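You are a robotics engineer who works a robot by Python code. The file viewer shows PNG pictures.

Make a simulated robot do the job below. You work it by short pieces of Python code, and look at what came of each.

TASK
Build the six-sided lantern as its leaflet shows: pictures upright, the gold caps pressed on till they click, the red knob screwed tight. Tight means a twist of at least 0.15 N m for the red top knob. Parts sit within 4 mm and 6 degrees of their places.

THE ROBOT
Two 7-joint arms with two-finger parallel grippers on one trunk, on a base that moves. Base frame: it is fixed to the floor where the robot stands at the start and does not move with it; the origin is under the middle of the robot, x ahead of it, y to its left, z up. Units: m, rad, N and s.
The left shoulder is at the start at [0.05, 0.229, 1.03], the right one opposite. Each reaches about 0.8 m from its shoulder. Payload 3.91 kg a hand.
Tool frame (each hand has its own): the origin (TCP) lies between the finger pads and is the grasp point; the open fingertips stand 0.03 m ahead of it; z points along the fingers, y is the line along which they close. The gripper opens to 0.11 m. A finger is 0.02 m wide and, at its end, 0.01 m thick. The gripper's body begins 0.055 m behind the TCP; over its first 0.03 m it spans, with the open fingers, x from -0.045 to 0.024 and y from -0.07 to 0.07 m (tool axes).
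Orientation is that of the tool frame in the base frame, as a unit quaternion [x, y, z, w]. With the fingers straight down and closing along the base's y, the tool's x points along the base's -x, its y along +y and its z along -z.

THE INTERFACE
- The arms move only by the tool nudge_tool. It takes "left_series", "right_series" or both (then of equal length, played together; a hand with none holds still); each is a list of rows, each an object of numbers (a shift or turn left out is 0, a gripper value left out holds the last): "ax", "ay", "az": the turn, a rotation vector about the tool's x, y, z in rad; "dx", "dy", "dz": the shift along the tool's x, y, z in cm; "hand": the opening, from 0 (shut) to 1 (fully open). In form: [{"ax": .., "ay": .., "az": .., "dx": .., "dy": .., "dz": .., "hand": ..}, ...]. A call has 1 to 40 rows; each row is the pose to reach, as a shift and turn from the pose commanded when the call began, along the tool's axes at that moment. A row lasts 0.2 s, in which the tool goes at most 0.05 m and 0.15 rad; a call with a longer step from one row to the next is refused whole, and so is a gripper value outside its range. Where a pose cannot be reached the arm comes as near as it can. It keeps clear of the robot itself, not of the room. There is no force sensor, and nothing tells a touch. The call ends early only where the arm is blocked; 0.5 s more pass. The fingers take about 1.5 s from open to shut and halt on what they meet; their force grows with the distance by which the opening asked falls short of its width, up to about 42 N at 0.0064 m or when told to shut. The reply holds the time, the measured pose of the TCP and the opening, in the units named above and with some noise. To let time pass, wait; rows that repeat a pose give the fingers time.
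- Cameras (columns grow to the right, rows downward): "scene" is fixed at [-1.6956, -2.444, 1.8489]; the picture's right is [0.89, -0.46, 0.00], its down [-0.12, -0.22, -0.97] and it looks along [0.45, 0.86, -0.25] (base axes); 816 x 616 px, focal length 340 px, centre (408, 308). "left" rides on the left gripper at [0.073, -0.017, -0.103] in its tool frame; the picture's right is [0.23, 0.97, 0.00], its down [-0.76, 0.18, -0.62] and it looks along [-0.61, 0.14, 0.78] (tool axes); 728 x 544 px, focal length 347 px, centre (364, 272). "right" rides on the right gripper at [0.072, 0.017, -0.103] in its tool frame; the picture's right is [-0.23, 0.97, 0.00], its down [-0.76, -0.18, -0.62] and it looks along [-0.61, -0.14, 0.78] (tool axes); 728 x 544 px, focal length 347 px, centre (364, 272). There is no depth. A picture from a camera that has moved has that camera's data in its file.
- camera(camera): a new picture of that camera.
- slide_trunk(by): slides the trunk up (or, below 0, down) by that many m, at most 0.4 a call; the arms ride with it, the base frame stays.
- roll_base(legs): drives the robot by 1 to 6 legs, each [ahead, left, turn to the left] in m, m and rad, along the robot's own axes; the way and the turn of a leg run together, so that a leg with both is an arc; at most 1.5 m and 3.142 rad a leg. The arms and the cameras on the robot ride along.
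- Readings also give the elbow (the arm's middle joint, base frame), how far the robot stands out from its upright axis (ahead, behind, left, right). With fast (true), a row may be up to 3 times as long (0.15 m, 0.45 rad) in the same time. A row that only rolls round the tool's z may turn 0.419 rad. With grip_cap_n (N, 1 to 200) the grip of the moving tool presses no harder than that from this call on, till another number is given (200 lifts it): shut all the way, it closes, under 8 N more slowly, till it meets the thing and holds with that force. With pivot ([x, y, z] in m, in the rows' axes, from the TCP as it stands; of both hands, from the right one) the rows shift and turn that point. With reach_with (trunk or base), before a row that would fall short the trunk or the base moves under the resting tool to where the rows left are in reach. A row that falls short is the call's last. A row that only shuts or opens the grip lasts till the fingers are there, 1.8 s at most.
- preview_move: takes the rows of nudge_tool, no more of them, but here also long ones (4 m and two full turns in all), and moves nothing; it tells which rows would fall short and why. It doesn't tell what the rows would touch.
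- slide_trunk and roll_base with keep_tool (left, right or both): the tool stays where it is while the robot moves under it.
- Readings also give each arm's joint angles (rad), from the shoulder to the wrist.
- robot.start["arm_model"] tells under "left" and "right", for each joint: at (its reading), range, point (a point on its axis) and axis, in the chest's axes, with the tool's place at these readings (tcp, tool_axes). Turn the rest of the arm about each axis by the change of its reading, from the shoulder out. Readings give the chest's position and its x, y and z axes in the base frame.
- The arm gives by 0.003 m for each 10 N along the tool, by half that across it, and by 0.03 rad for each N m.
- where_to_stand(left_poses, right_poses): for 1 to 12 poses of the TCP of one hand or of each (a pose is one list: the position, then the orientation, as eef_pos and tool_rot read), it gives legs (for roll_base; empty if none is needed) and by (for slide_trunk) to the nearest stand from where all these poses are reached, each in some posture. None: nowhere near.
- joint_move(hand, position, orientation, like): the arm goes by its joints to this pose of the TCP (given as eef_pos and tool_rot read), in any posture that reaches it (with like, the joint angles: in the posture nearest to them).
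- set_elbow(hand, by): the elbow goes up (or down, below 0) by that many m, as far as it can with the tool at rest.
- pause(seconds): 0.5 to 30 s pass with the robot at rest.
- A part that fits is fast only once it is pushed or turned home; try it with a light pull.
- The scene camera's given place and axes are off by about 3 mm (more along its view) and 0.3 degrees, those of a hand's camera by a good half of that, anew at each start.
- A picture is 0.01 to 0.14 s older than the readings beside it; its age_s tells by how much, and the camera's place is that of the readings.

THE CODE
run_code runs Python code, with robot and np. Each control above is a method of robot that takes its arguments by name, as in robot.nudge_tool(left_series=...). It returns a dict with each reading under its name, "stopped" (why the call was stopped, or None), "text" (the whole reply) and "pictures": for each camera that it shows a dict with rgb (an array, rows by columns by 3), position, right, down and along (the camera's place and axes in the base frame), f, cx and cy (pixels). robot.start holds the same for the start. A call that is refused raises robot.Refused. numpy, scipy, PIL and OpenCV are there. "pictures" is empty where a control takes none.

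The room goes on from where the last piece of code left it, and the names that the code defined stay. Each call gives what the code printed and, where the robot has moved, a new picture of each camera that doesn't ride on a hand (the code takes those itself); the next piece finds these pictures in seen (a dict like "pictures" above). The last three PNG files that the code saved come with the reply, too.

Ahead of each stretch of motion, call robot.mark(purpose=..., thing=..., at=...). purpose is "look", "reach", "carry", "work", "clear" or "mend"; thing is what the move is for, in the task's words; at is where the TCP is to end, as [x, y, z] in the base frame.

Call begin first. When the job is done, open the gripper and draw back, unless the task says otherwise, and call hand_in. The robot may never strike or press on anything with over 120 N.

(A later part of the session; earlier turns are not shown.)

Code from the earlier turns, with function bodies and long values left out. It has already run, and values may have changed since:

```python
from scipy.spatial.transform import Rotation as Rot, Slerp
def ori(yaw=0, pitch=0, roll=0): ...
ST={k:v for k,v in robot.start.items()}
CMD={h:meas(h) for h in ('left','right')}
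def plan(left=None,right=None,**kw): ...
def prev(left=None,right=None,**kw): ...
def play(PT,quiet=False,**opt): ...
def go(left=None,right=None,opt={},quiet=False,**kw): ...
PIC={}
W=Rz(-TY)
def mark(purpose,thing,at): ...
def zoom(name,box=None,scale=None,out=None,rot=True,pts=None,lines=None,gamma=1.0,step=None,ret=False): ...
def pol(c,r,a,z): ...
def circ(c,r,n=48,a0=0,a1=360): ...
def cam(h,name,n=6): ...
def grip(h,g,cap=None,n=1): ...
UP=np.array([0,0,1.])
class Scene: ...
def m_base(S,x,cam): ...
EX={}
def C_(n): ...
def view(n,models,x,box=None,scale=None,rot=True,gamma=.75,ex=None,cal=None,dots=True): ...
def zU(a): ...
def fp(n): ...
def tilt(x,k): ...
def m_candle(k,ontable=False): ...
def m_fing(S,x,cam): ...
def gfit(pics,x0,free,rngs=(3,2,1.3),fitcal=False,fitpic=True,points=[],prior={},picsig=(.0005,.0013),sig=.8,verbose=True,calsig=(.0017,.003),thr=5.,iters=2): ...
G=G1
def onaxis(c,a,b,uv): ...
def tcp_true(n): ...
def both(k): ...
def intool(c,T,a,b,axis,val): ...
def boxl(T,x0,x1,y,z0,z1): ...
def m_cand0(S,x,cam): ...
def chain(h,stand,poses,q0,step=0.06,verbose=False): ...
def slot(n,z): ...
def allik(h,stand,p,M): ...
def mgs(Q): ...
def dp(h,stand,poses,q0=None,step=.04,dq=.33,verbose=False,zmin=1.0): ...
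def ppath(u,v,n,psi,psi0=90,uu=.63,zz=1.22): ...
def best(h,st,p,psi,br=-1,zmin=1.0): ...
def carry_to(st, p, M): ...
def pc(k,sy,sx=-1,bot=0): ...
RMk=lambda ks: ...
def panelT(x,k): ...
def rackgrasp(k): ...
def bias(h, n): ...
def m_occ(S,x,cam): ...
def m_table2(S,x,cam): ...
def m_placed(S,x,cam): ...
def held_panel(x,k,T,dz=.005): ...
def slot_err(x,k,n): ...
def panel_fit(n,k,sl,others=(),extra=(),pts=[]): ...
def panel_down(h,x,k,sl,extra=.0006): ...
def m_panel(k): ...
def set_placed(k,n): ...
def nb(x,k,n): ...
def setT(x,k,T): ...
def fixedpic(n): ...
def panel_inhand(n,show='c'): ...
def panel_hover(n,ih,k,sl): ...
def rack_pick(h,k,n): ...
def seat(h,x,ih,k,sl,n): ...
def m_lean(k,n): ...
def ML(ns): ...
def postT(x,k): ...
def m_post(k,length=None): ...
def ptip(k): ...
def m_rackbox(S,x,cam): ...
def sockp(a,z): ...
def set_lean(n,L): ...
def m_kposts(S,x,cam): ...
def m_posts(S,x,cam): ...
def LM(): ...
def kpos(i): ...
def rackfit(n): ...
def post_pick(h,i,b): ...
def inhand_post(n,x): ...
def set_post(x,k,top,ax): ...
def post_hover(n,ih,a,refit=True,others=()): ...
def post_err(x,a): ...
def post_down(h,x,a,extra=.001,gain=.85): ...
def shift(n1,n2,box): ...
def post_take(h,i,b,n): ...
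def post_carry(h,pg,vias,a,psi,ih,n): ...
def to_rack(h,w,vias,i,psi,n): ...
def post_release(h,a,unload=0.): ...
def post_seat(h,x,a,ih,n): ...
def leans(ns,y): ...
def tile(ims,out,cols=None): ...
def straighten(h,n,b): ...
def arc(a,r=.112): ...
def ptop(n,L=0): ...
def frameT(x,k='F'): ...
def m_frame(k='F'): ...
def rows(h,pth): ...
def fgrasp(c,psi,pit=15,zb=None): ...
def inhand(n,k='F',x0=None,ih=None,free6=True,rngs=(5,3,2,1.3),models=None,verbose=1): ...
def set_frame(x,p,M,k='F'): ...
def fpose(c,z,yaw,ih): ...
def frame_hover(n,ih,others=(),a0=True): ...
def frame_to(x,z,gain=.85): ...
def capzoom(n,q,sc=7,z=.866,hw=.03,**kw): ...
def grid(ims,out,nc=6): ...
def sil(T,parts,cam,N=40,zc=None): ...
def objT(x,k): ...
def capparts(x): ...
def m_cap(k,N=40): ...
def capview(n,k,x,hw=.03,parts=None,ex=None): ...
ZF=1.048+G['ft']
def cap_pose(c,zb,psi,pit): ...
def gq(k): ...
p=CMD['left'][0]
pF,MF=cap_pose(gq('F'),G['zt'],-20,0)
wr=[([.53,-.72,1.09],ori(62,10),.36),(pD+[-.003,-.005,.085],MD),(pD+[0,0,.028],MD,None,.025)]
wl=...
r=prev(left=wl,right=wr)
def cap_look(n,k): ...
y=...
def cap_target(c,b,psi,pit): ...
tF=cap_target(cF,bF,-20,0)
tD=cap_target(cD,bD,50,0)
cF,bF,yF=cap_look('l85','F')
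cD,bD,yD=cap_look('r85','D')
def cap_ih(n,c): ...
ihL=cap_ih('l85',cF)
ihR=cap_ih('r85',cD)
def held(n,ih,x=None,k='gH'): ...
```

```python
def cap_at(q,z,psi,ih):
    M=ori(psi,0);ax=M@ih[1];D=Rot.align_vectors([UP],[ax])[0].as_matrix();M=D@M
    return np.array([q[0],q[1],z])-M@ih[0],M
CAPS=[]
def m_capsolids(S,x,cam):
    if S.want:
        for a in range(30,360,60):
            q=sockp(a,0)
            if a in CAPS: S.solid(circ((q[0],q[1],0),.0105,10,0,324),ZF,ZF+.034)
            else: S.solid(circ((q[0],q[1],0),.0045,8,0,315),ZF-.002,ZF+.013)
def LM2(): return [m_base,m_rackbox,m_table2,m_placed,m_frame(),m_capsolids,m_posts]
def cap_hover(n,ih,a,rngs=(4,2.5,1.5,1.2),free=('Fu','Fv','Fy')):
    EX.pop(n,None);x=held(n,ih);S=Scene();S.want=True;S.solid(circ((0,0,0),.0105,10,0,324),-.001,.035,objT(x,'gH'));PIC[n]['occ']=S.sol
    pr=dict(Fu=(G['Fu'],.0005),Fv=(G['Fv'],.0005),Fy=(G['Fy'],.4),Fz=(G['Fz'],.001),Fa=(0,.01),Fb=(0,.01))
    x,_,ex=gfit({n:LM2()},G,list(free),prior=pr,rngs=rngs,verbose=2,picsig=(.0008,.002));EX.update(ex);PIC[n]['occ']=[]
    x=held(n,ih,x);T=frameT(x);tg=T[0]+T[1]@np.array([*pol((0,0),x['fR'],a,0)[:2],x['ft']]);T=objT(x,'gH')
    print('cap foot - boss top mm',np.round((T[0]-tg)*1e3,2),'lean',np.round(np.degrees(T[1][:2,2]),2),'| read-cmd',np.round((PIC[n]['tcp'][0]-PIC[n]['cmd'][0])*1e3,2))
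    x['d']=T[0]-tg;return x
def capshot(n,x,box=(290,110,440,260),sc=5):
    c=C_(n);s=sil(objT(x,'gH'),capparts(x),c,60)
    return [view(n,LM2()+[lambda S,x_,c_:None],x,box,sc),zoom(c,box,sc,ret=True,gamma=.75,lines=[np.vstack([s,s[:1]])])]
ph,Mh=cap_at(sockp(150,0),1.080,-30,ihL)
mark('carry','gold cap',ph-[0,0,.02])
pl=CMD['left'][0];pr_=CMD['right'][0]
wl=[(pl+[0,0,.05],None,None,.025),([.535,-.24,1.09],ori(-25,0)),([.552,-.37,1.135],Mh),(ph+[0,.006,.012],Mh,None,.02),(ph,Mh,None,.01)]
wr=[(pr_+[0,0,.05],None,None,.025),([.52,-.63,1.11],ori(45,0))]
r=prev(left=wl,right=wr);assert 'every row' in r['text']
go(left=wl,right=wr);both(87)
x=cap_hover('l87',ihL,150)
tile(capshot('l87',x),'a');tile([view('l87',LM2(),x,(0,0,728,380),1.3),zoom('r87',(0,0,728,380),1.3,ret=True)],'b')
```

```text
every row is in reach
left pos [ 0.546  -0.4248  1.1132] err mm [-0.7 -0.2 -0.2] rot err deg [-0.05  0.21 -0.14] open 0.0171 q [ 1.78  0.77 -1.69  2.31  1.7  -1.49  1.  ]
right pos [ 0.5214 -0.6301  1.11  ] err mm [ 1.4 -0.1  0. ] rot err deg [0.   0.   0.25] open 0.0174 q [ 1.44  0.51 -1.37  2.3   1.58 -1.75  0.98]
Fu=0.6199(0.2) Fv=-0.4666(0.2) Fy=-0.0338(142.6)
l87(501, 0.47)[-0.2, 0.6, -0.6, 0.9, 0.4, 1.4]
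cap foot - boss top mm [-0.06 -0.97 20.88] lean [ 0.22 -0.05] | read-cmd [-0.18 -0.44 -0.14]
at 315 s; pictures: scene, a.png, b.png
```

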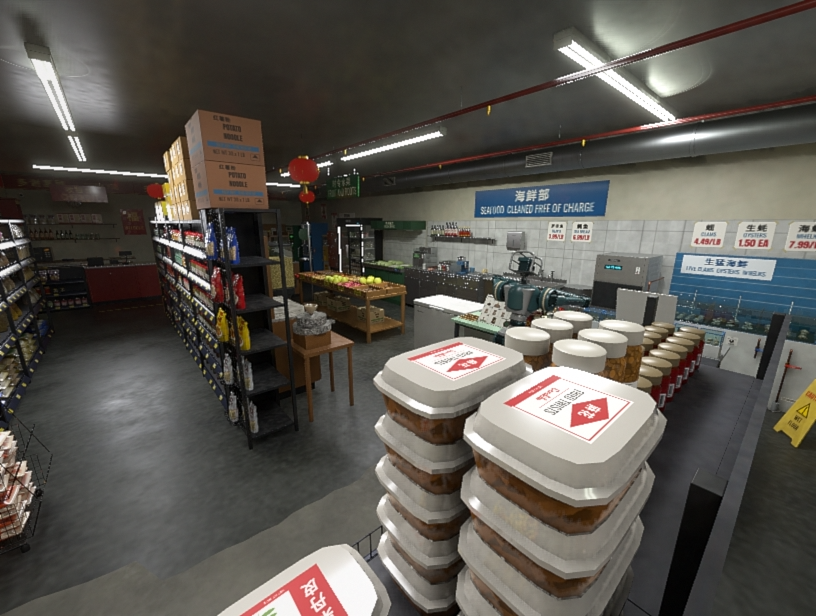

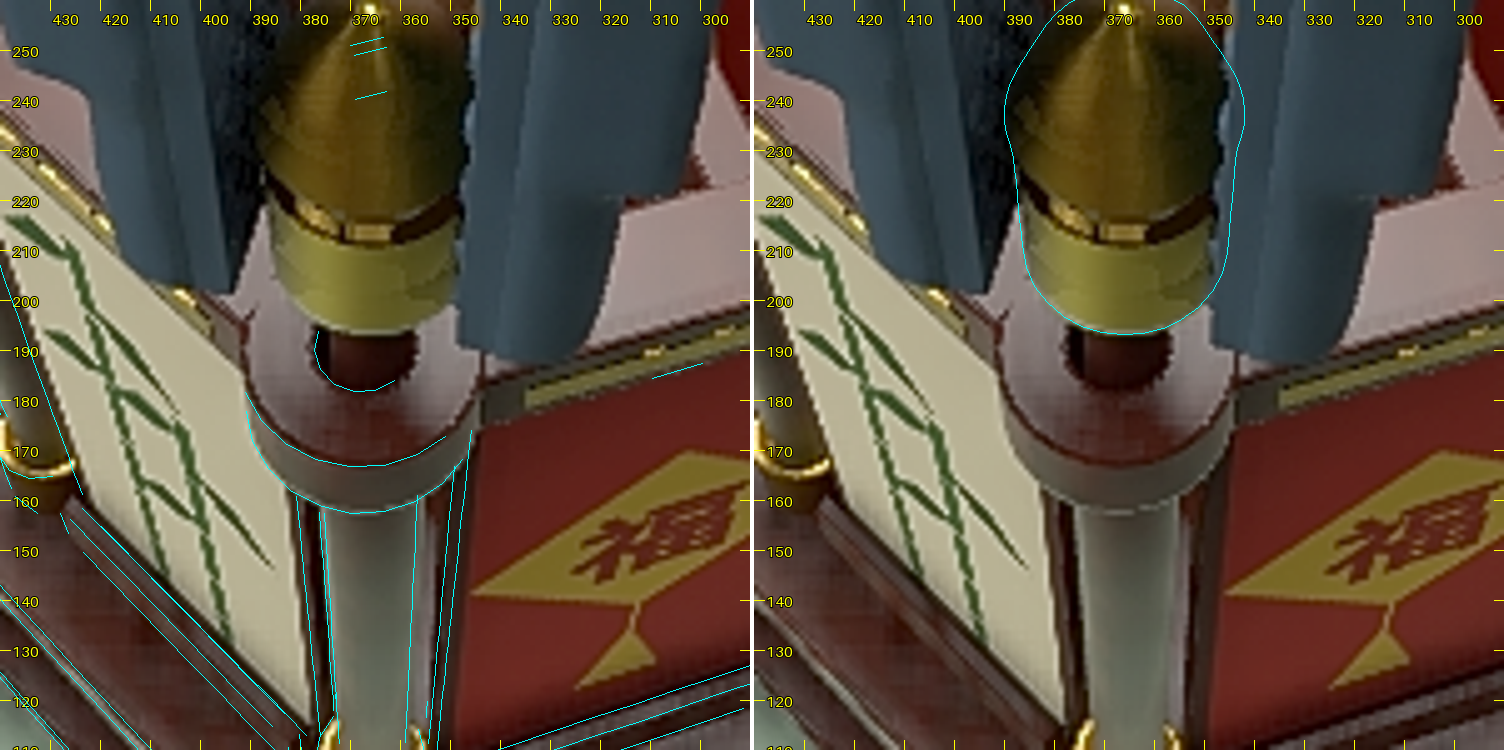

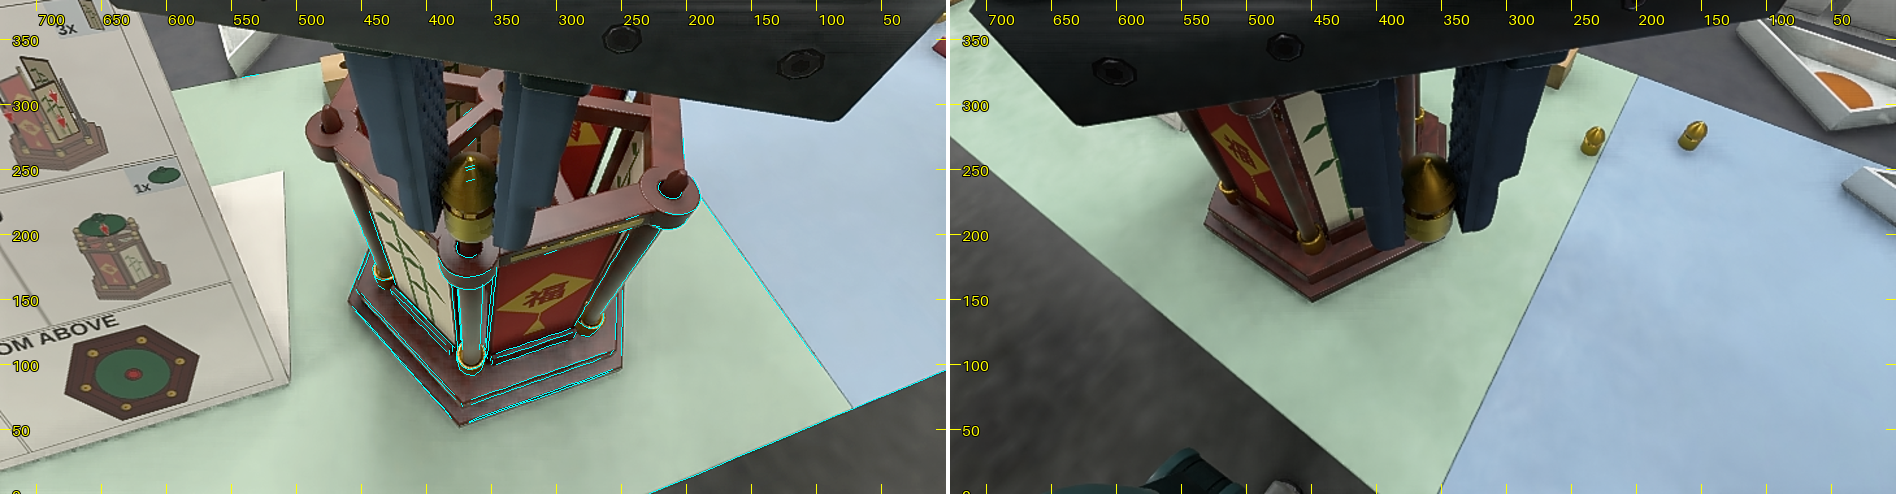

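```python
p0,M0=CMD['left'];d=x['d'];seat=p0-d*[.5,.5,1]
mark('work','gold cap',seat)
go(left=[(seat+[0,0,.016],None,None,.004),(seat,None,None,.004)],ease=False);cam('left','l88')
x=cap_hover('l88',ihL,150)
tile(capshot('l88',x),'a')
```

```text
left pos [ 0.5457 -0.4243  1.0934] err mm [-1.  -0.3  0.9] rot err deg [ 0.02  0.06 -0.14] open 0.0171 q [ 1.74  0.77 -1.73  2.32  1.63 -1.46  1.  ]
Fu=0.6199(0.2) Fv=-0.4669(0.3) Fy=-0.3662(180.6)
l88(484, 0.5)[-0.3, 0.7, -0.3, 0.9, 0.8, 1.6]
cap foot - boss top mm [-0.21 -0.76  0.71] lean [ 0.04 -0.15] | read-cmd [-0.43 -0.54  0.78]
at 317 s; pictures: scene, a.png
```

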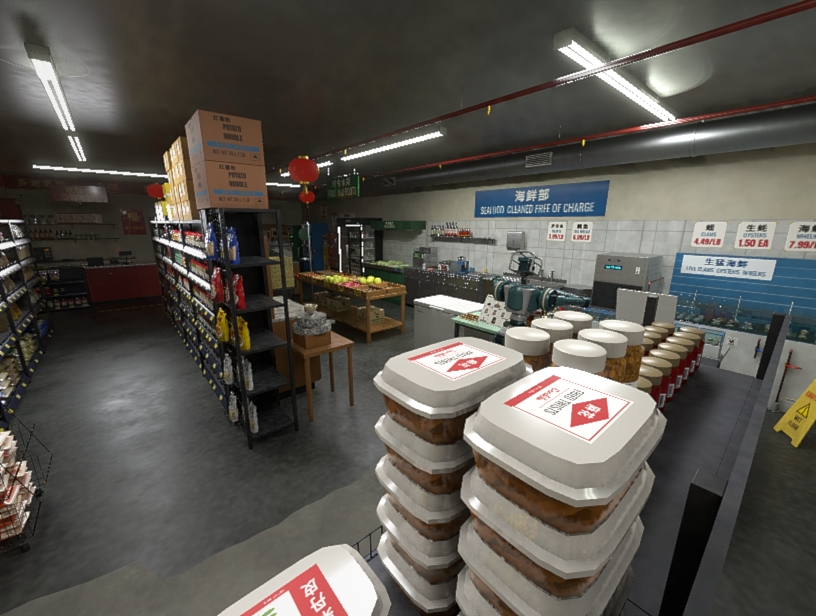

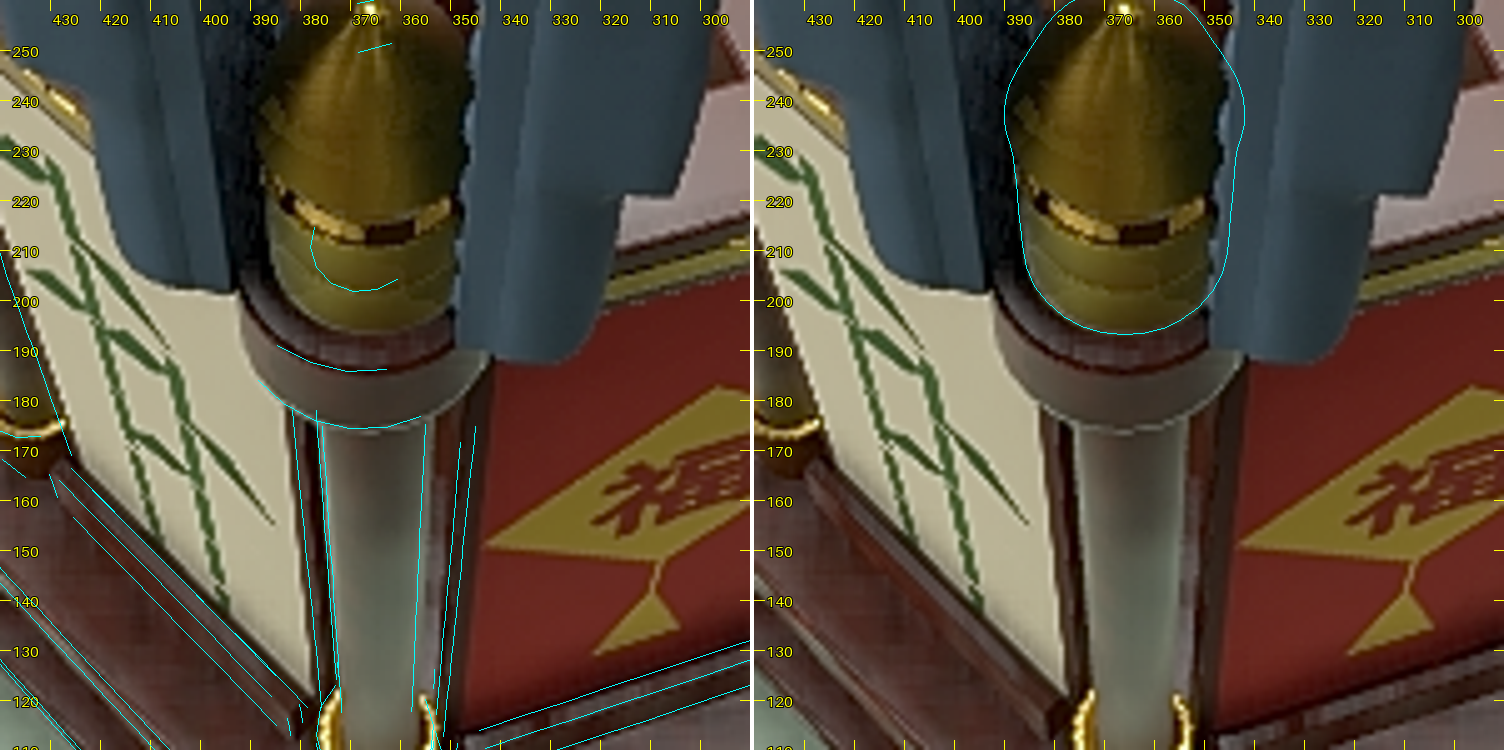

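```python
go(left=[(seat-[0,0,.008],None,None,.002)],ease=False);cam('left','l89')
x=cap_hover('l89',ihL,150)
print('boss',shift('l88','l89',(352,170,390,190)),'cap',shift('l88','l89',(352,205,384,256)),'far boss',shift('l88','l89',(170,225,240,285)),'base',shift('l88','l89',(260,50,460,120)))
tile([zoom(n,(320,150,420,270),7,ret=True,gamma=.7) for n in('l88','l89')],'a')
```

```text
left pos [ 0.5458 -0.4247  1.0932] err mm [-1.  -0.6  8.7] rot err deg [-0.07 -0.15 -0.14] open 0.0171 q [ 1.74  0.77 -1.73  2.32  1.63 -1.46  1.  ]
Fu=0.6201(0.2) Fv=-0.4668(0.2) Fy=-0.3421(167.8)
l89(472, 0.45)[-0.1, 0.7, -0.2, 0.4, 1.1, 1.7]
cap foot - boss top mm [-0.21 -1.05  0.32] lean [-0.12 -0.11] | read-cmd [-0.53 -0.84  8.43]
boss (array([0.45, 0.28]), 0.973) cap (array([-0.1 ,  0.01]), 0.941) far boss (array([0.51, 0.52]), 0.979) base (array([ 0.23, -0.99]), 0.988)
at 318 s; pictures: scene, a.png
```

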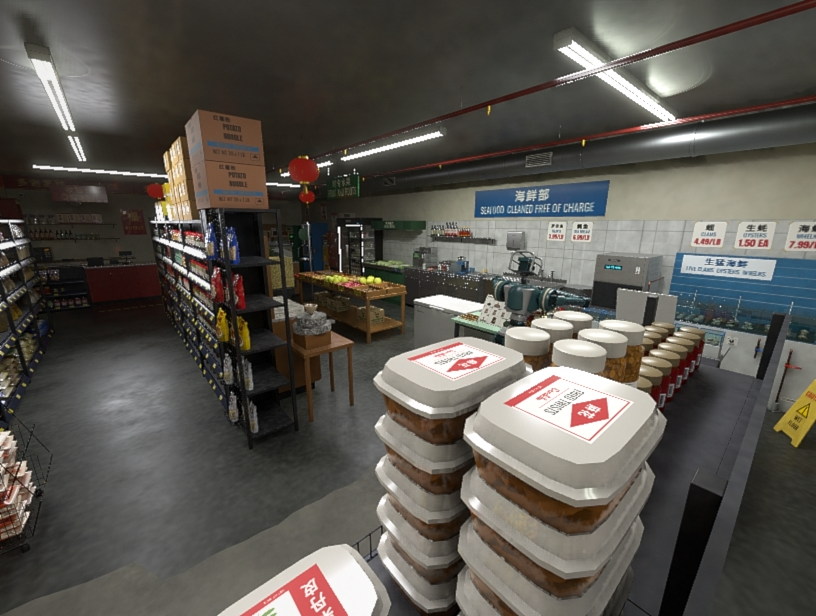

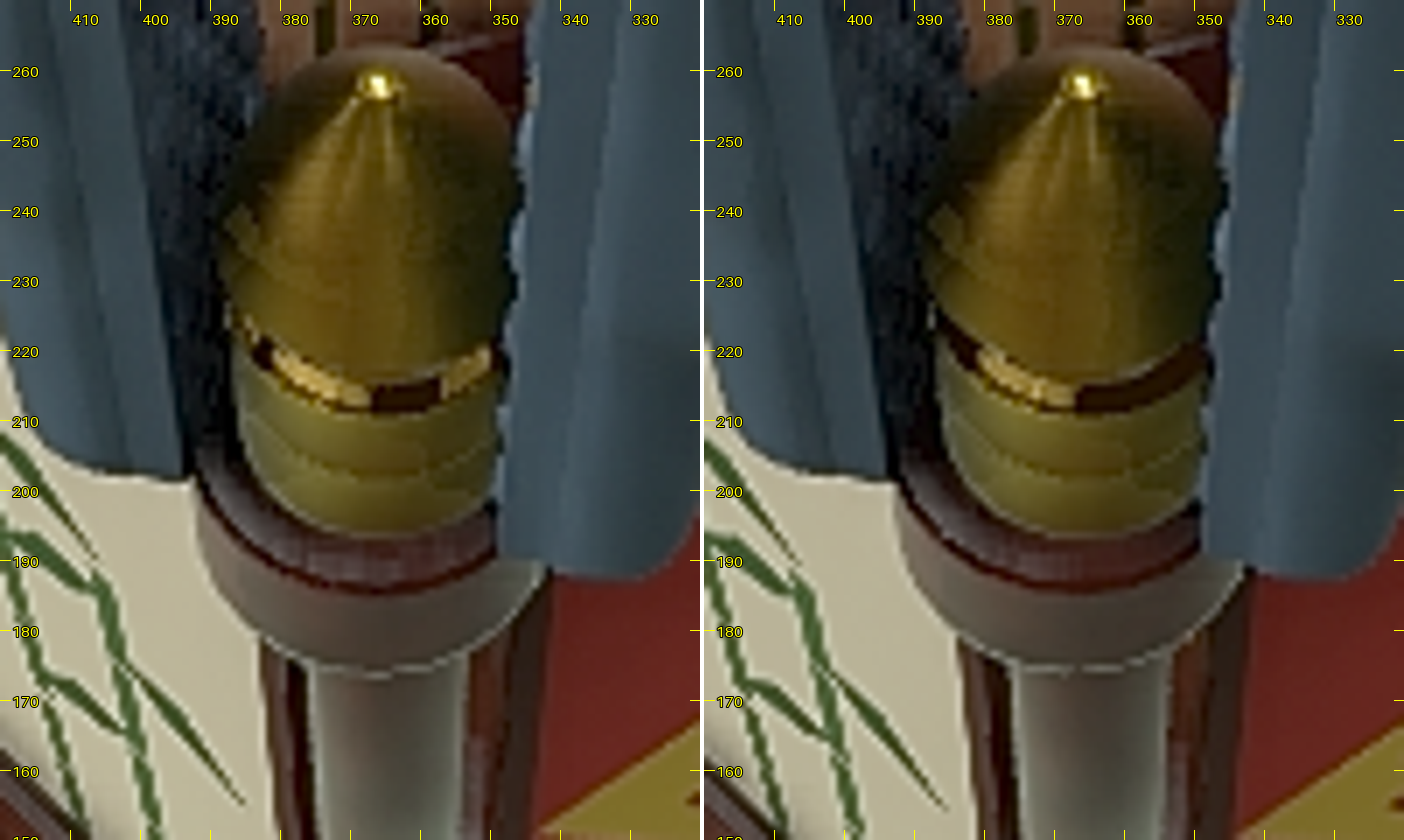

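```python
go(left=[(seat+[0,0,.0042],None,None,.004)],ease=False);cam('left','l90')
print('boss',shift('l89','l90',(352,170,390,190)),'cap',shift('l89','l90',(352,205,384,256)),'far boss',shift('l89','l90',(170,225,240,285)),'base',shift('l89','l90',(260,50,460,120)))
print((PIC['l90']['tcp'][0]-PIC['l89']['tcp'][0])*1e3)
tile([zoom(n,(320,90,420,270),5,ret=True,gamma=.7) for n in('l89','l90')],'a')
```

```text
left pos [ 0.5467 -0.4233  1.0964] err mm [-0.1  0.8 -0.3] rot err deg [ 0.02  0.06 -0.14] open 0.0171 q [ 1.74  0.77 -1.72  2.32  1.64 -1.47  1.  ]
boss (array([-0.39,  0.75]), 0.969) cap (array([0.04, 0.01]), 0.99) far boss (array([ 0.57, -0.62]), 0.946) base (array([-0.3 ,  0.69]), 0.982)
[0.7071 1.1262 3.2147]
at 319 s; pictures: scene, a.png
```

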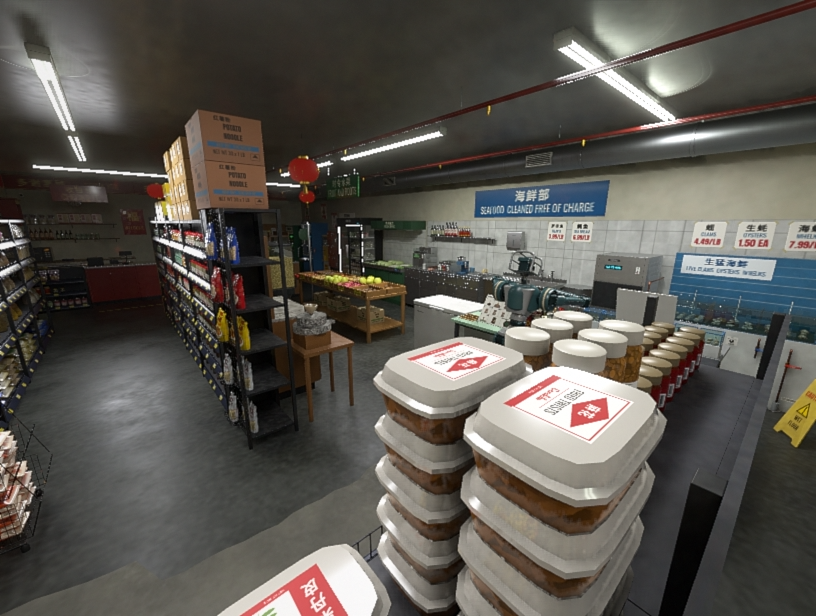

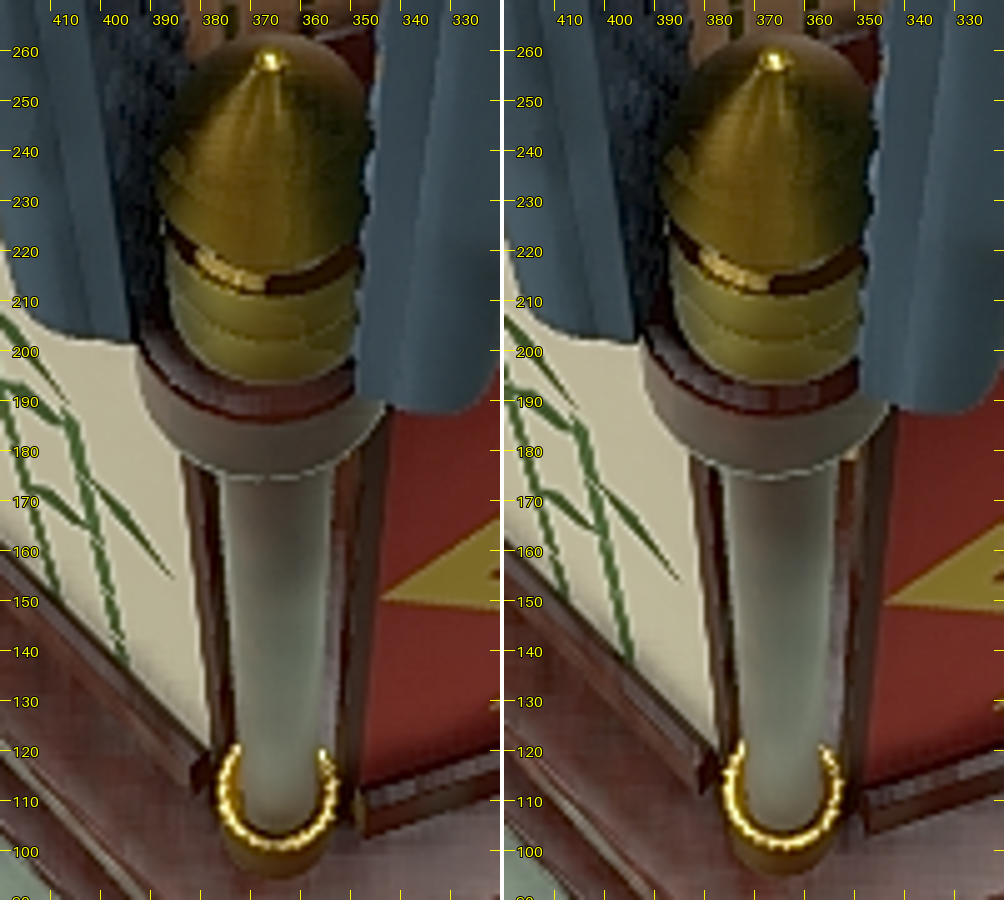

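```python
go(left=[(seat,None,None,.003)],ease=False);mark('clear','gold cap',seat+[0,0,.05]);grip('left',.3);CAPS.append(150)
PL=(np.array([.53,-.245,1.11]),ori(-68,42))
ph,Mh=cap_at(sockp(210,0),1.080,35,ihR)
wl=[(seat+[0,0,.02],None,.3,.012),(seat+[0,.004,.042],None,.3,.02),([.545,-.34,1.14],ori(-45,12),.6),(*PL,.6)]
wr=[(CMD['right'][0]+[0,.002,.012],None,None,.004),([.535,-.57,1.128],Mh,None,.015),(ph+[0,-.005,.01],Mh,None,.015),(ph,Mh,None,.008)]
mark('carry','gold cap',ph-[0,0,.02])
r=prev(left=wl,right=wr);assert 'every row' in r['text']
PT=plan(wl,wr);print(len(PT['left']),min(np.linalg.norm(a[0]-b[0]) for a,b in zip(PT['left'],PT['right'])),[round(np.linalg.norm(a[0]-b[0]),3) for a,b in zip(PT['left'],PT['right'])])
play(PT);both(91)
x=cap_hover('r91',ihR,210)
tile(capshot('r91',x),'a');zoom('l91',(180,120,560,340),4,out='b',gamma=.75)
```

```text
left pos [ 0.5472 -0.4238  1.0927] err mm [0.5 0.3 0.2] rot err deg [ 0.02  0.06 -0.14] open 0.0171 q [ 1.75  0.77 -1.74  2.32  1.64 -1.45  1.  ]
left opening 0.0331 t 320.6
every row is in reach
14 0.20686292978224197 [np.float64(0.208), np.float64(0.207), np.float64(0.208), np.float64(0.212), np.float64(0.222), np.float64(0.232), np.float64(0.242), np.float64(0.244), np.float64(0.244), np.float64(0.245), np.float64(0.247), np.float64(0.248), np.float64(0.259), np.float64(0.265)]
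left pos [ 0.5303 -0.2449  1.1099] err mm [ 0.3  0.1 -0.1] rot err deg [-0.21  0.01 -0.03] open 0.0662 q [ 1.73  1.92 -1.79  2.3   2.07 -1.07 -0.96]
right pos [ 0.5483 -0.5086  1.1125] err mm [1.3 0.6 0.4] rot err deg [ 0.16 -0.2   0.16] open 0.0174 q [ 1.55  0.12 -1.47  1.91  1.58 -1.67  1.18]
Fu=0.6200(0.2) Fv=-0.4667(0.2) Fy=-0.2350(135.8)
r91(578, 0.48)[0.1, 0.3, 0.4, 0.6, 1.4, -1.1]
cap foot - boss top mm [ 1.99  0.66 20.06] lean [-0.2  -0.14] | read-cmd [ 1.12  0.78 -0.01]
at 324 s; pictures: scene, a.png, b.png
```

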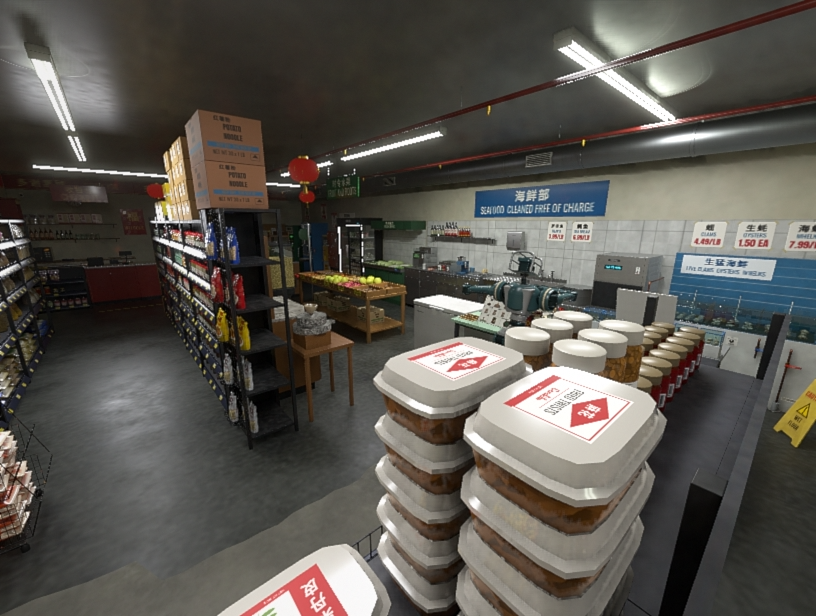

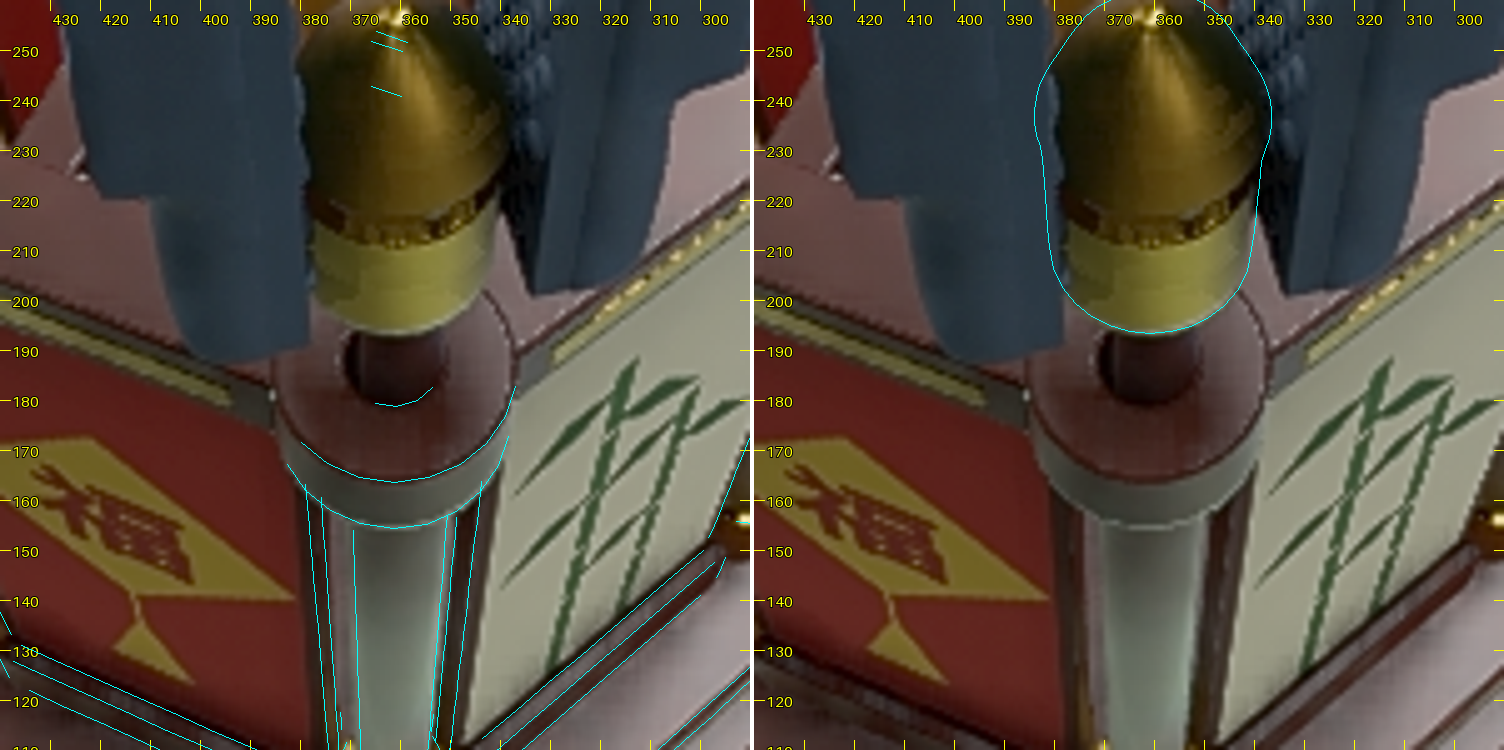

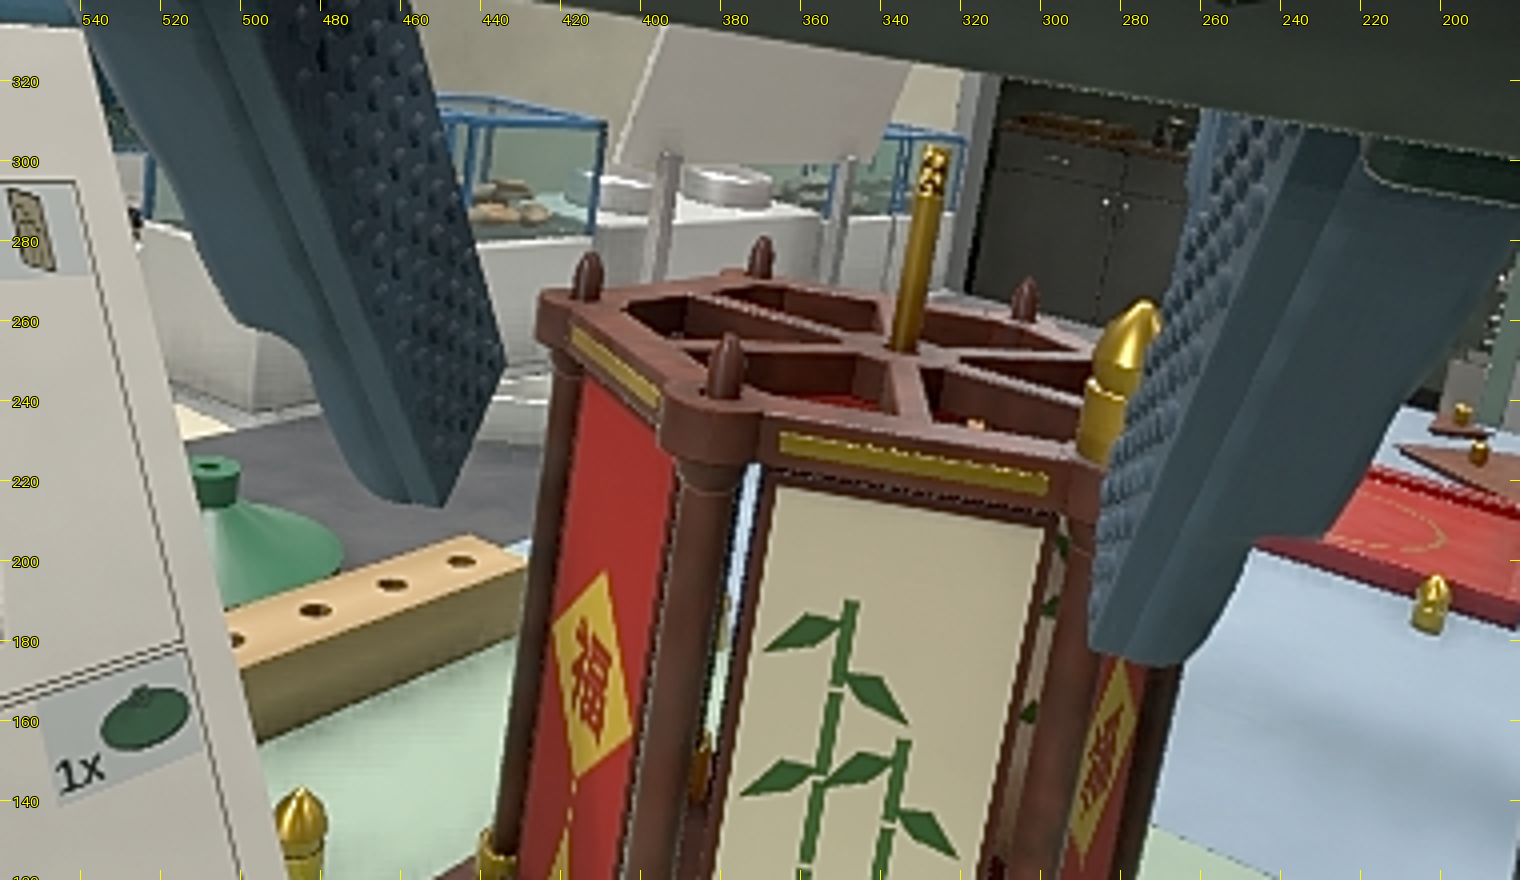

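```python
def cap_press(h,x,n,over=.008,other=None):
    p0,M0=CMD[h];d=x['d'];seat=p0-d*[.8,.8,1]
    mark('work','gold cap',seat)
    w=[(seat+[0,0,d[2]-.003],None,None,.003),(seat+[0,0,.002],None,None,.005),(seat-[0,0,over],None,None,.0025)]
    PT=plan(**{h:w},ease=False)
    if other: PT[other[0]]=[(CMD[other[0]][0],CMD[other[0]][1],other[1])]*len(PT[h])
    play(PT);both(n);return seat
def cap_pull(h,seat,n0,n):
    go(**{h:[(seat+[0,0,.004],None,None,.005)]},ease=False);both(n);a,b=h[0]+str(n0),h[0]+str(n)
    print('hand rose',np.round((PIC[b]['tcp'][0]-PIC[a]['tcp'][0])*1e3,2))
seat=cap_press('right',x,92,other=('left',1.0))
x=cap_hover('r92',ihR,210)
tile(capshot('r92',x),'a');zoom('l92',(220,200,440,310),7,out='b',gamma=.75)
```

```text
right pos [ 0.5476 -0.509   1.0917] err mm [2.2 0.7 7.6] rot err deg [ 0.2  -0.43  0.26] open 0.0174 q [ 1.52  0.12 -1.51  1.92  1.53 -1.64  1.18]
left pos [ 0.5292 -0.2458  1.1108] err mm [-0.8 -0.8  0.8] rot err deg [-0.23 -0.02 -0.08] open 0.11 q [ 1.73  1.91 -1.79  2.3   2.06 -1.06 -0.96]
Fu=0.6203(0.2) Fv=-0.4666(0.2) Fy=-0.2529(156.2)
r92(546, 0.51)[0.4, 0.3, -0.7, -0.1, 1.5, -0.1]
cap foot - boss top mm [0.42 0.41 0.55] lean [-0.45 -0.26] | read-cmd [2.03 1.   7.7 ]
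at 327 s; pictures: scene, a.png, b.png
```

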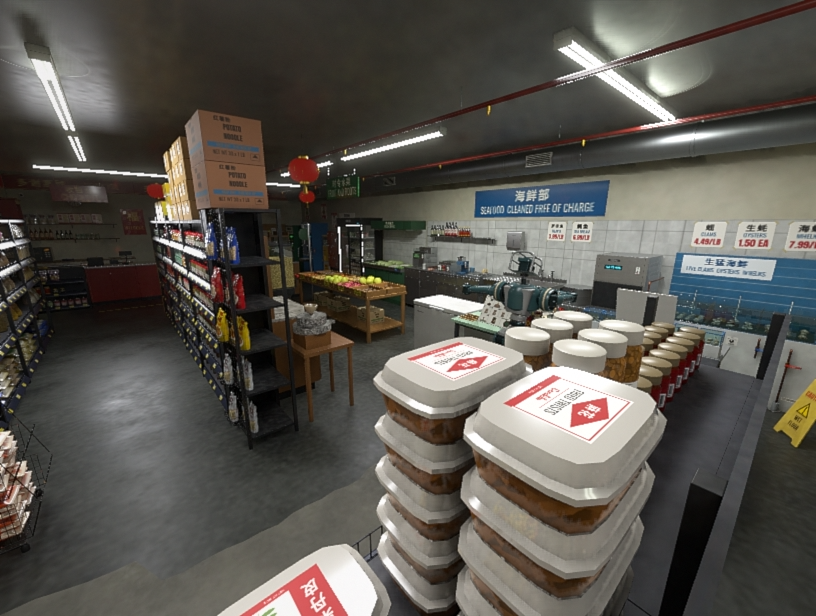

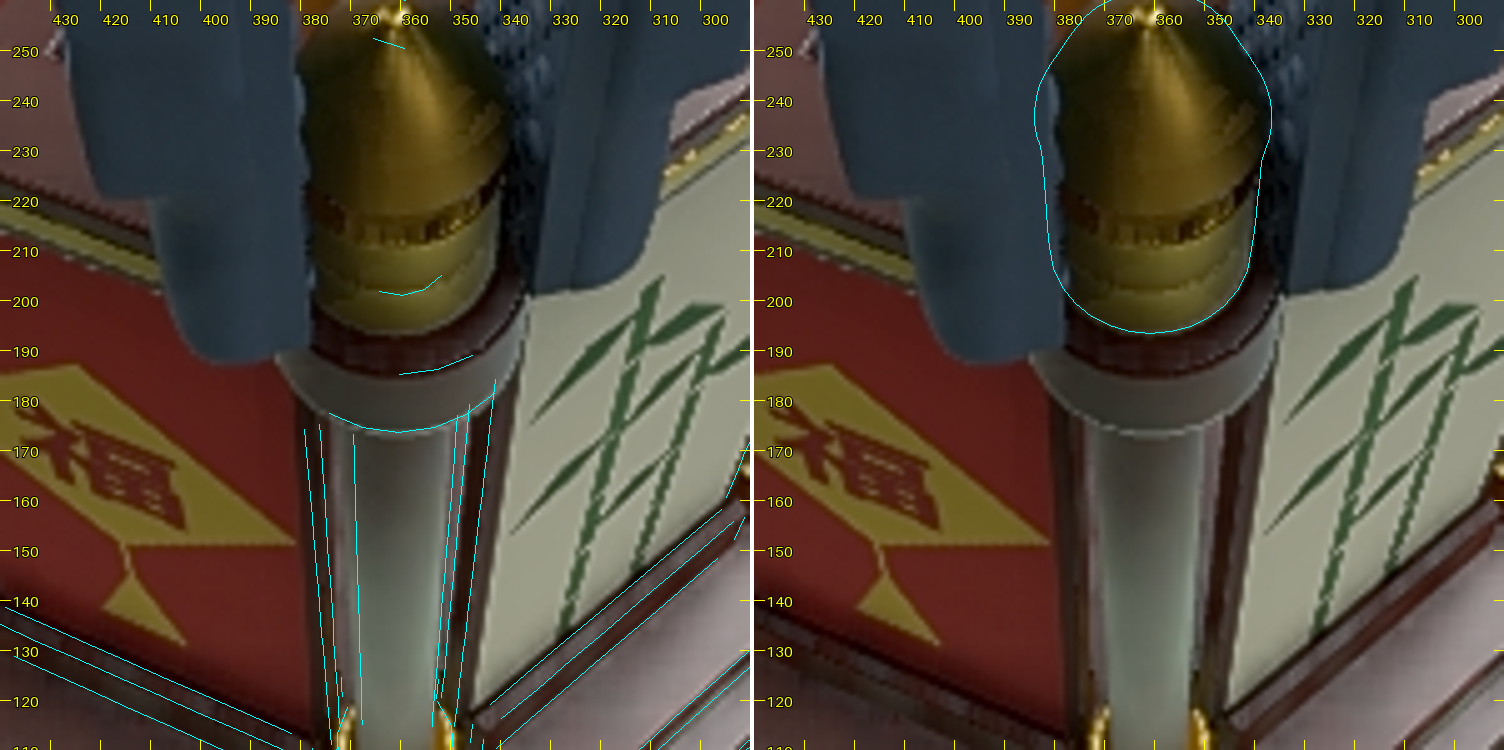

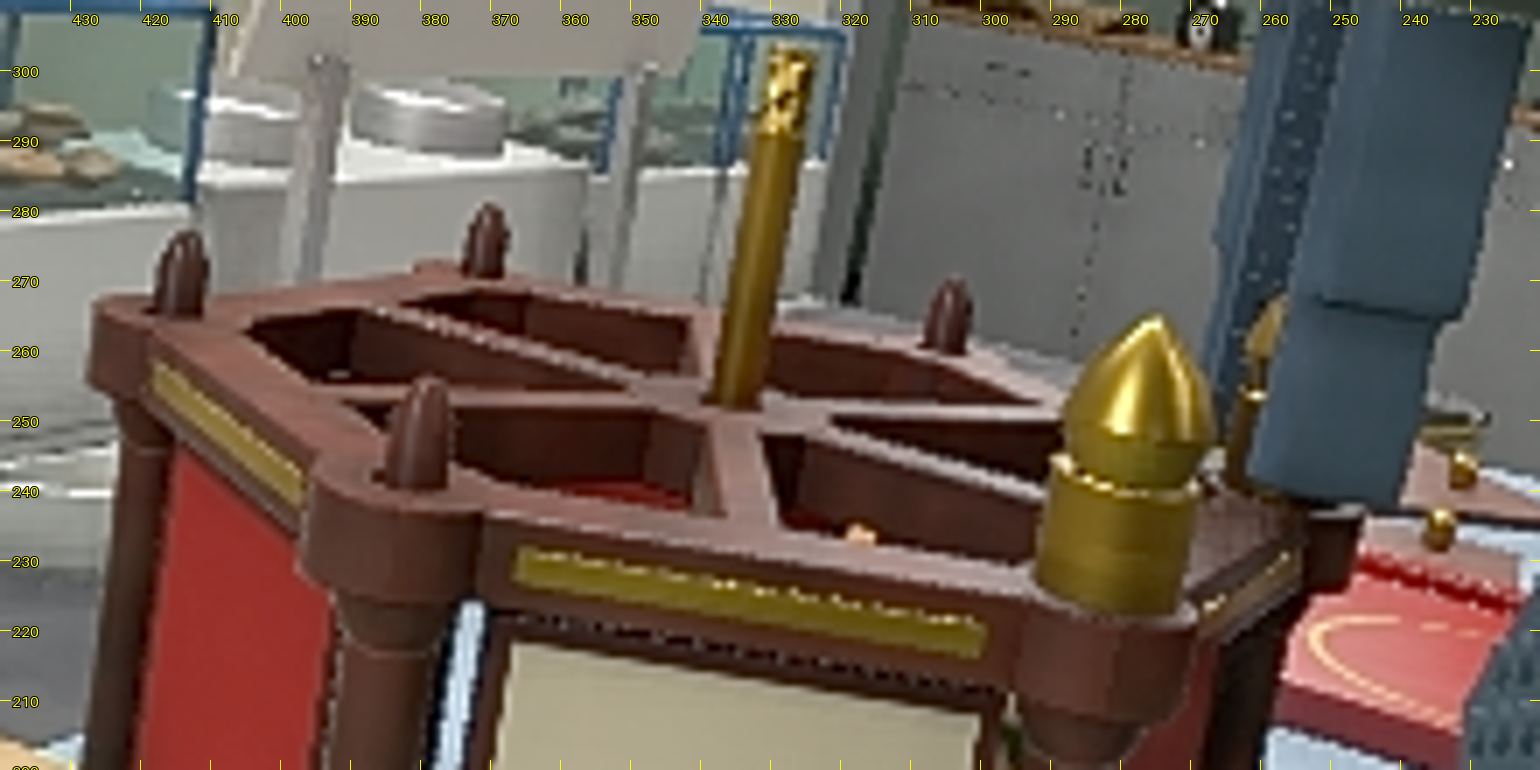

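```python
def side_fit(n,caps,x0=None,verbose=2,free=('Fu','Fv','Fy','Fz','Fa','Fb'),extra=()):
    x=dict(x0 or G);md=[m_base,m_rackbox,m_placed,m_frame(),m_posts,m_capsolids]
    x,_,ex=gfit({n:md},x,list(free),prior=dict(Fu=(G['Fu'],.0005),Fv=(G['Fv'],.0005),Fy=(G['Fy'],.4),Fz=(G['Fz'],.001),Fa=(0,.01),Fb=(0,.01)),rngs=(3,2,1.3),verbose=verbose,picsig=(.0008,.002));EX.update(ex)
    for a in caps:
        k='c%d'%a;T=frameT(x);q=T[0]+T[1]@np.array([*pol((0,0),x['fR'],a,0)[:2],x['ft']]);set_post(x,k,q,UP)
        y,_,_=gfit({n:[m_cap(k,50)]},x,[k+s for s in 'uvz'],prior={k+'u':(q[0],.0005),k+'v':(q[1],.0005)},rngs=(2.5,1.5,1.2),fitpic=False,verbose=0);x.update({k+s:y[k+s] for s in 'uvz'})
        print(a,'cap foot - boss top mm',np.round((objT(x,k)[0]-q)*1e3,2))
    return x
y=side_fit('l92',[150]);grid([capview('l92','c150',y,.024)],'b')
cap_pull('right',seat,92,93)
for nm,box in dict(boss=(340,168,378,190),cap=(345,205,378,256),base=(270,50,470,120)).items(): print(nm,shift('r92','r93',box))
print('side: boss210',shift('l92','l93',(244,222,256,238)),'boss150',shift('l92','l93',(268,208,297,226)),'boss90',shift('l92','l93',(370,220,400,242)))
tile([zoom(n,(310,90,410,270),5,ret=True,gamma=.7) for n in('r92','r93')]+[zoom(n,(230,200,300,280),6,ret=True,gamma=.7) for n in('l92','l93')],'a')
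```

```text
Fu=0.6202(0.2) Fv=-0.4666(0.4) Fy=-0.2207(154.7) Fz=1.0469(0.2) Fa=0.0012(1.6) Fb=-0.0015(1.5)
l92(1016, 0.29)[-0.9, -0.1, -0.7, -0.2, 1.6, 1.9]
150 cap foot - boss top mm [ 0.02 -0.    0.26]
right pos [ 0.5465 -0.5084  1.0958] err mm [ 1.1  1.4 -0.3] rot err deg [ 0.16 -0.2   0.16] open 0.0174 q [ 1.52  0.12 -1.5   1.92  1.54 -1.65  1.18]
hand rose [-1.   -0.11  3.51]
boss (array([ 0.83, -0.05]), 0.906)
cap (array([-0.08,  0.08]), 0.988)
base (array([1.17, 1.37]), 0.989)
side: boss210 (array([-1.63,  1.72]), 0.838) boss150 (array([-1.76,  1.27]), 0.787) boss90 (array([-1.37, -0.39]), 0.893)
at 328 s; pictures: scene, b.png, a.png
```

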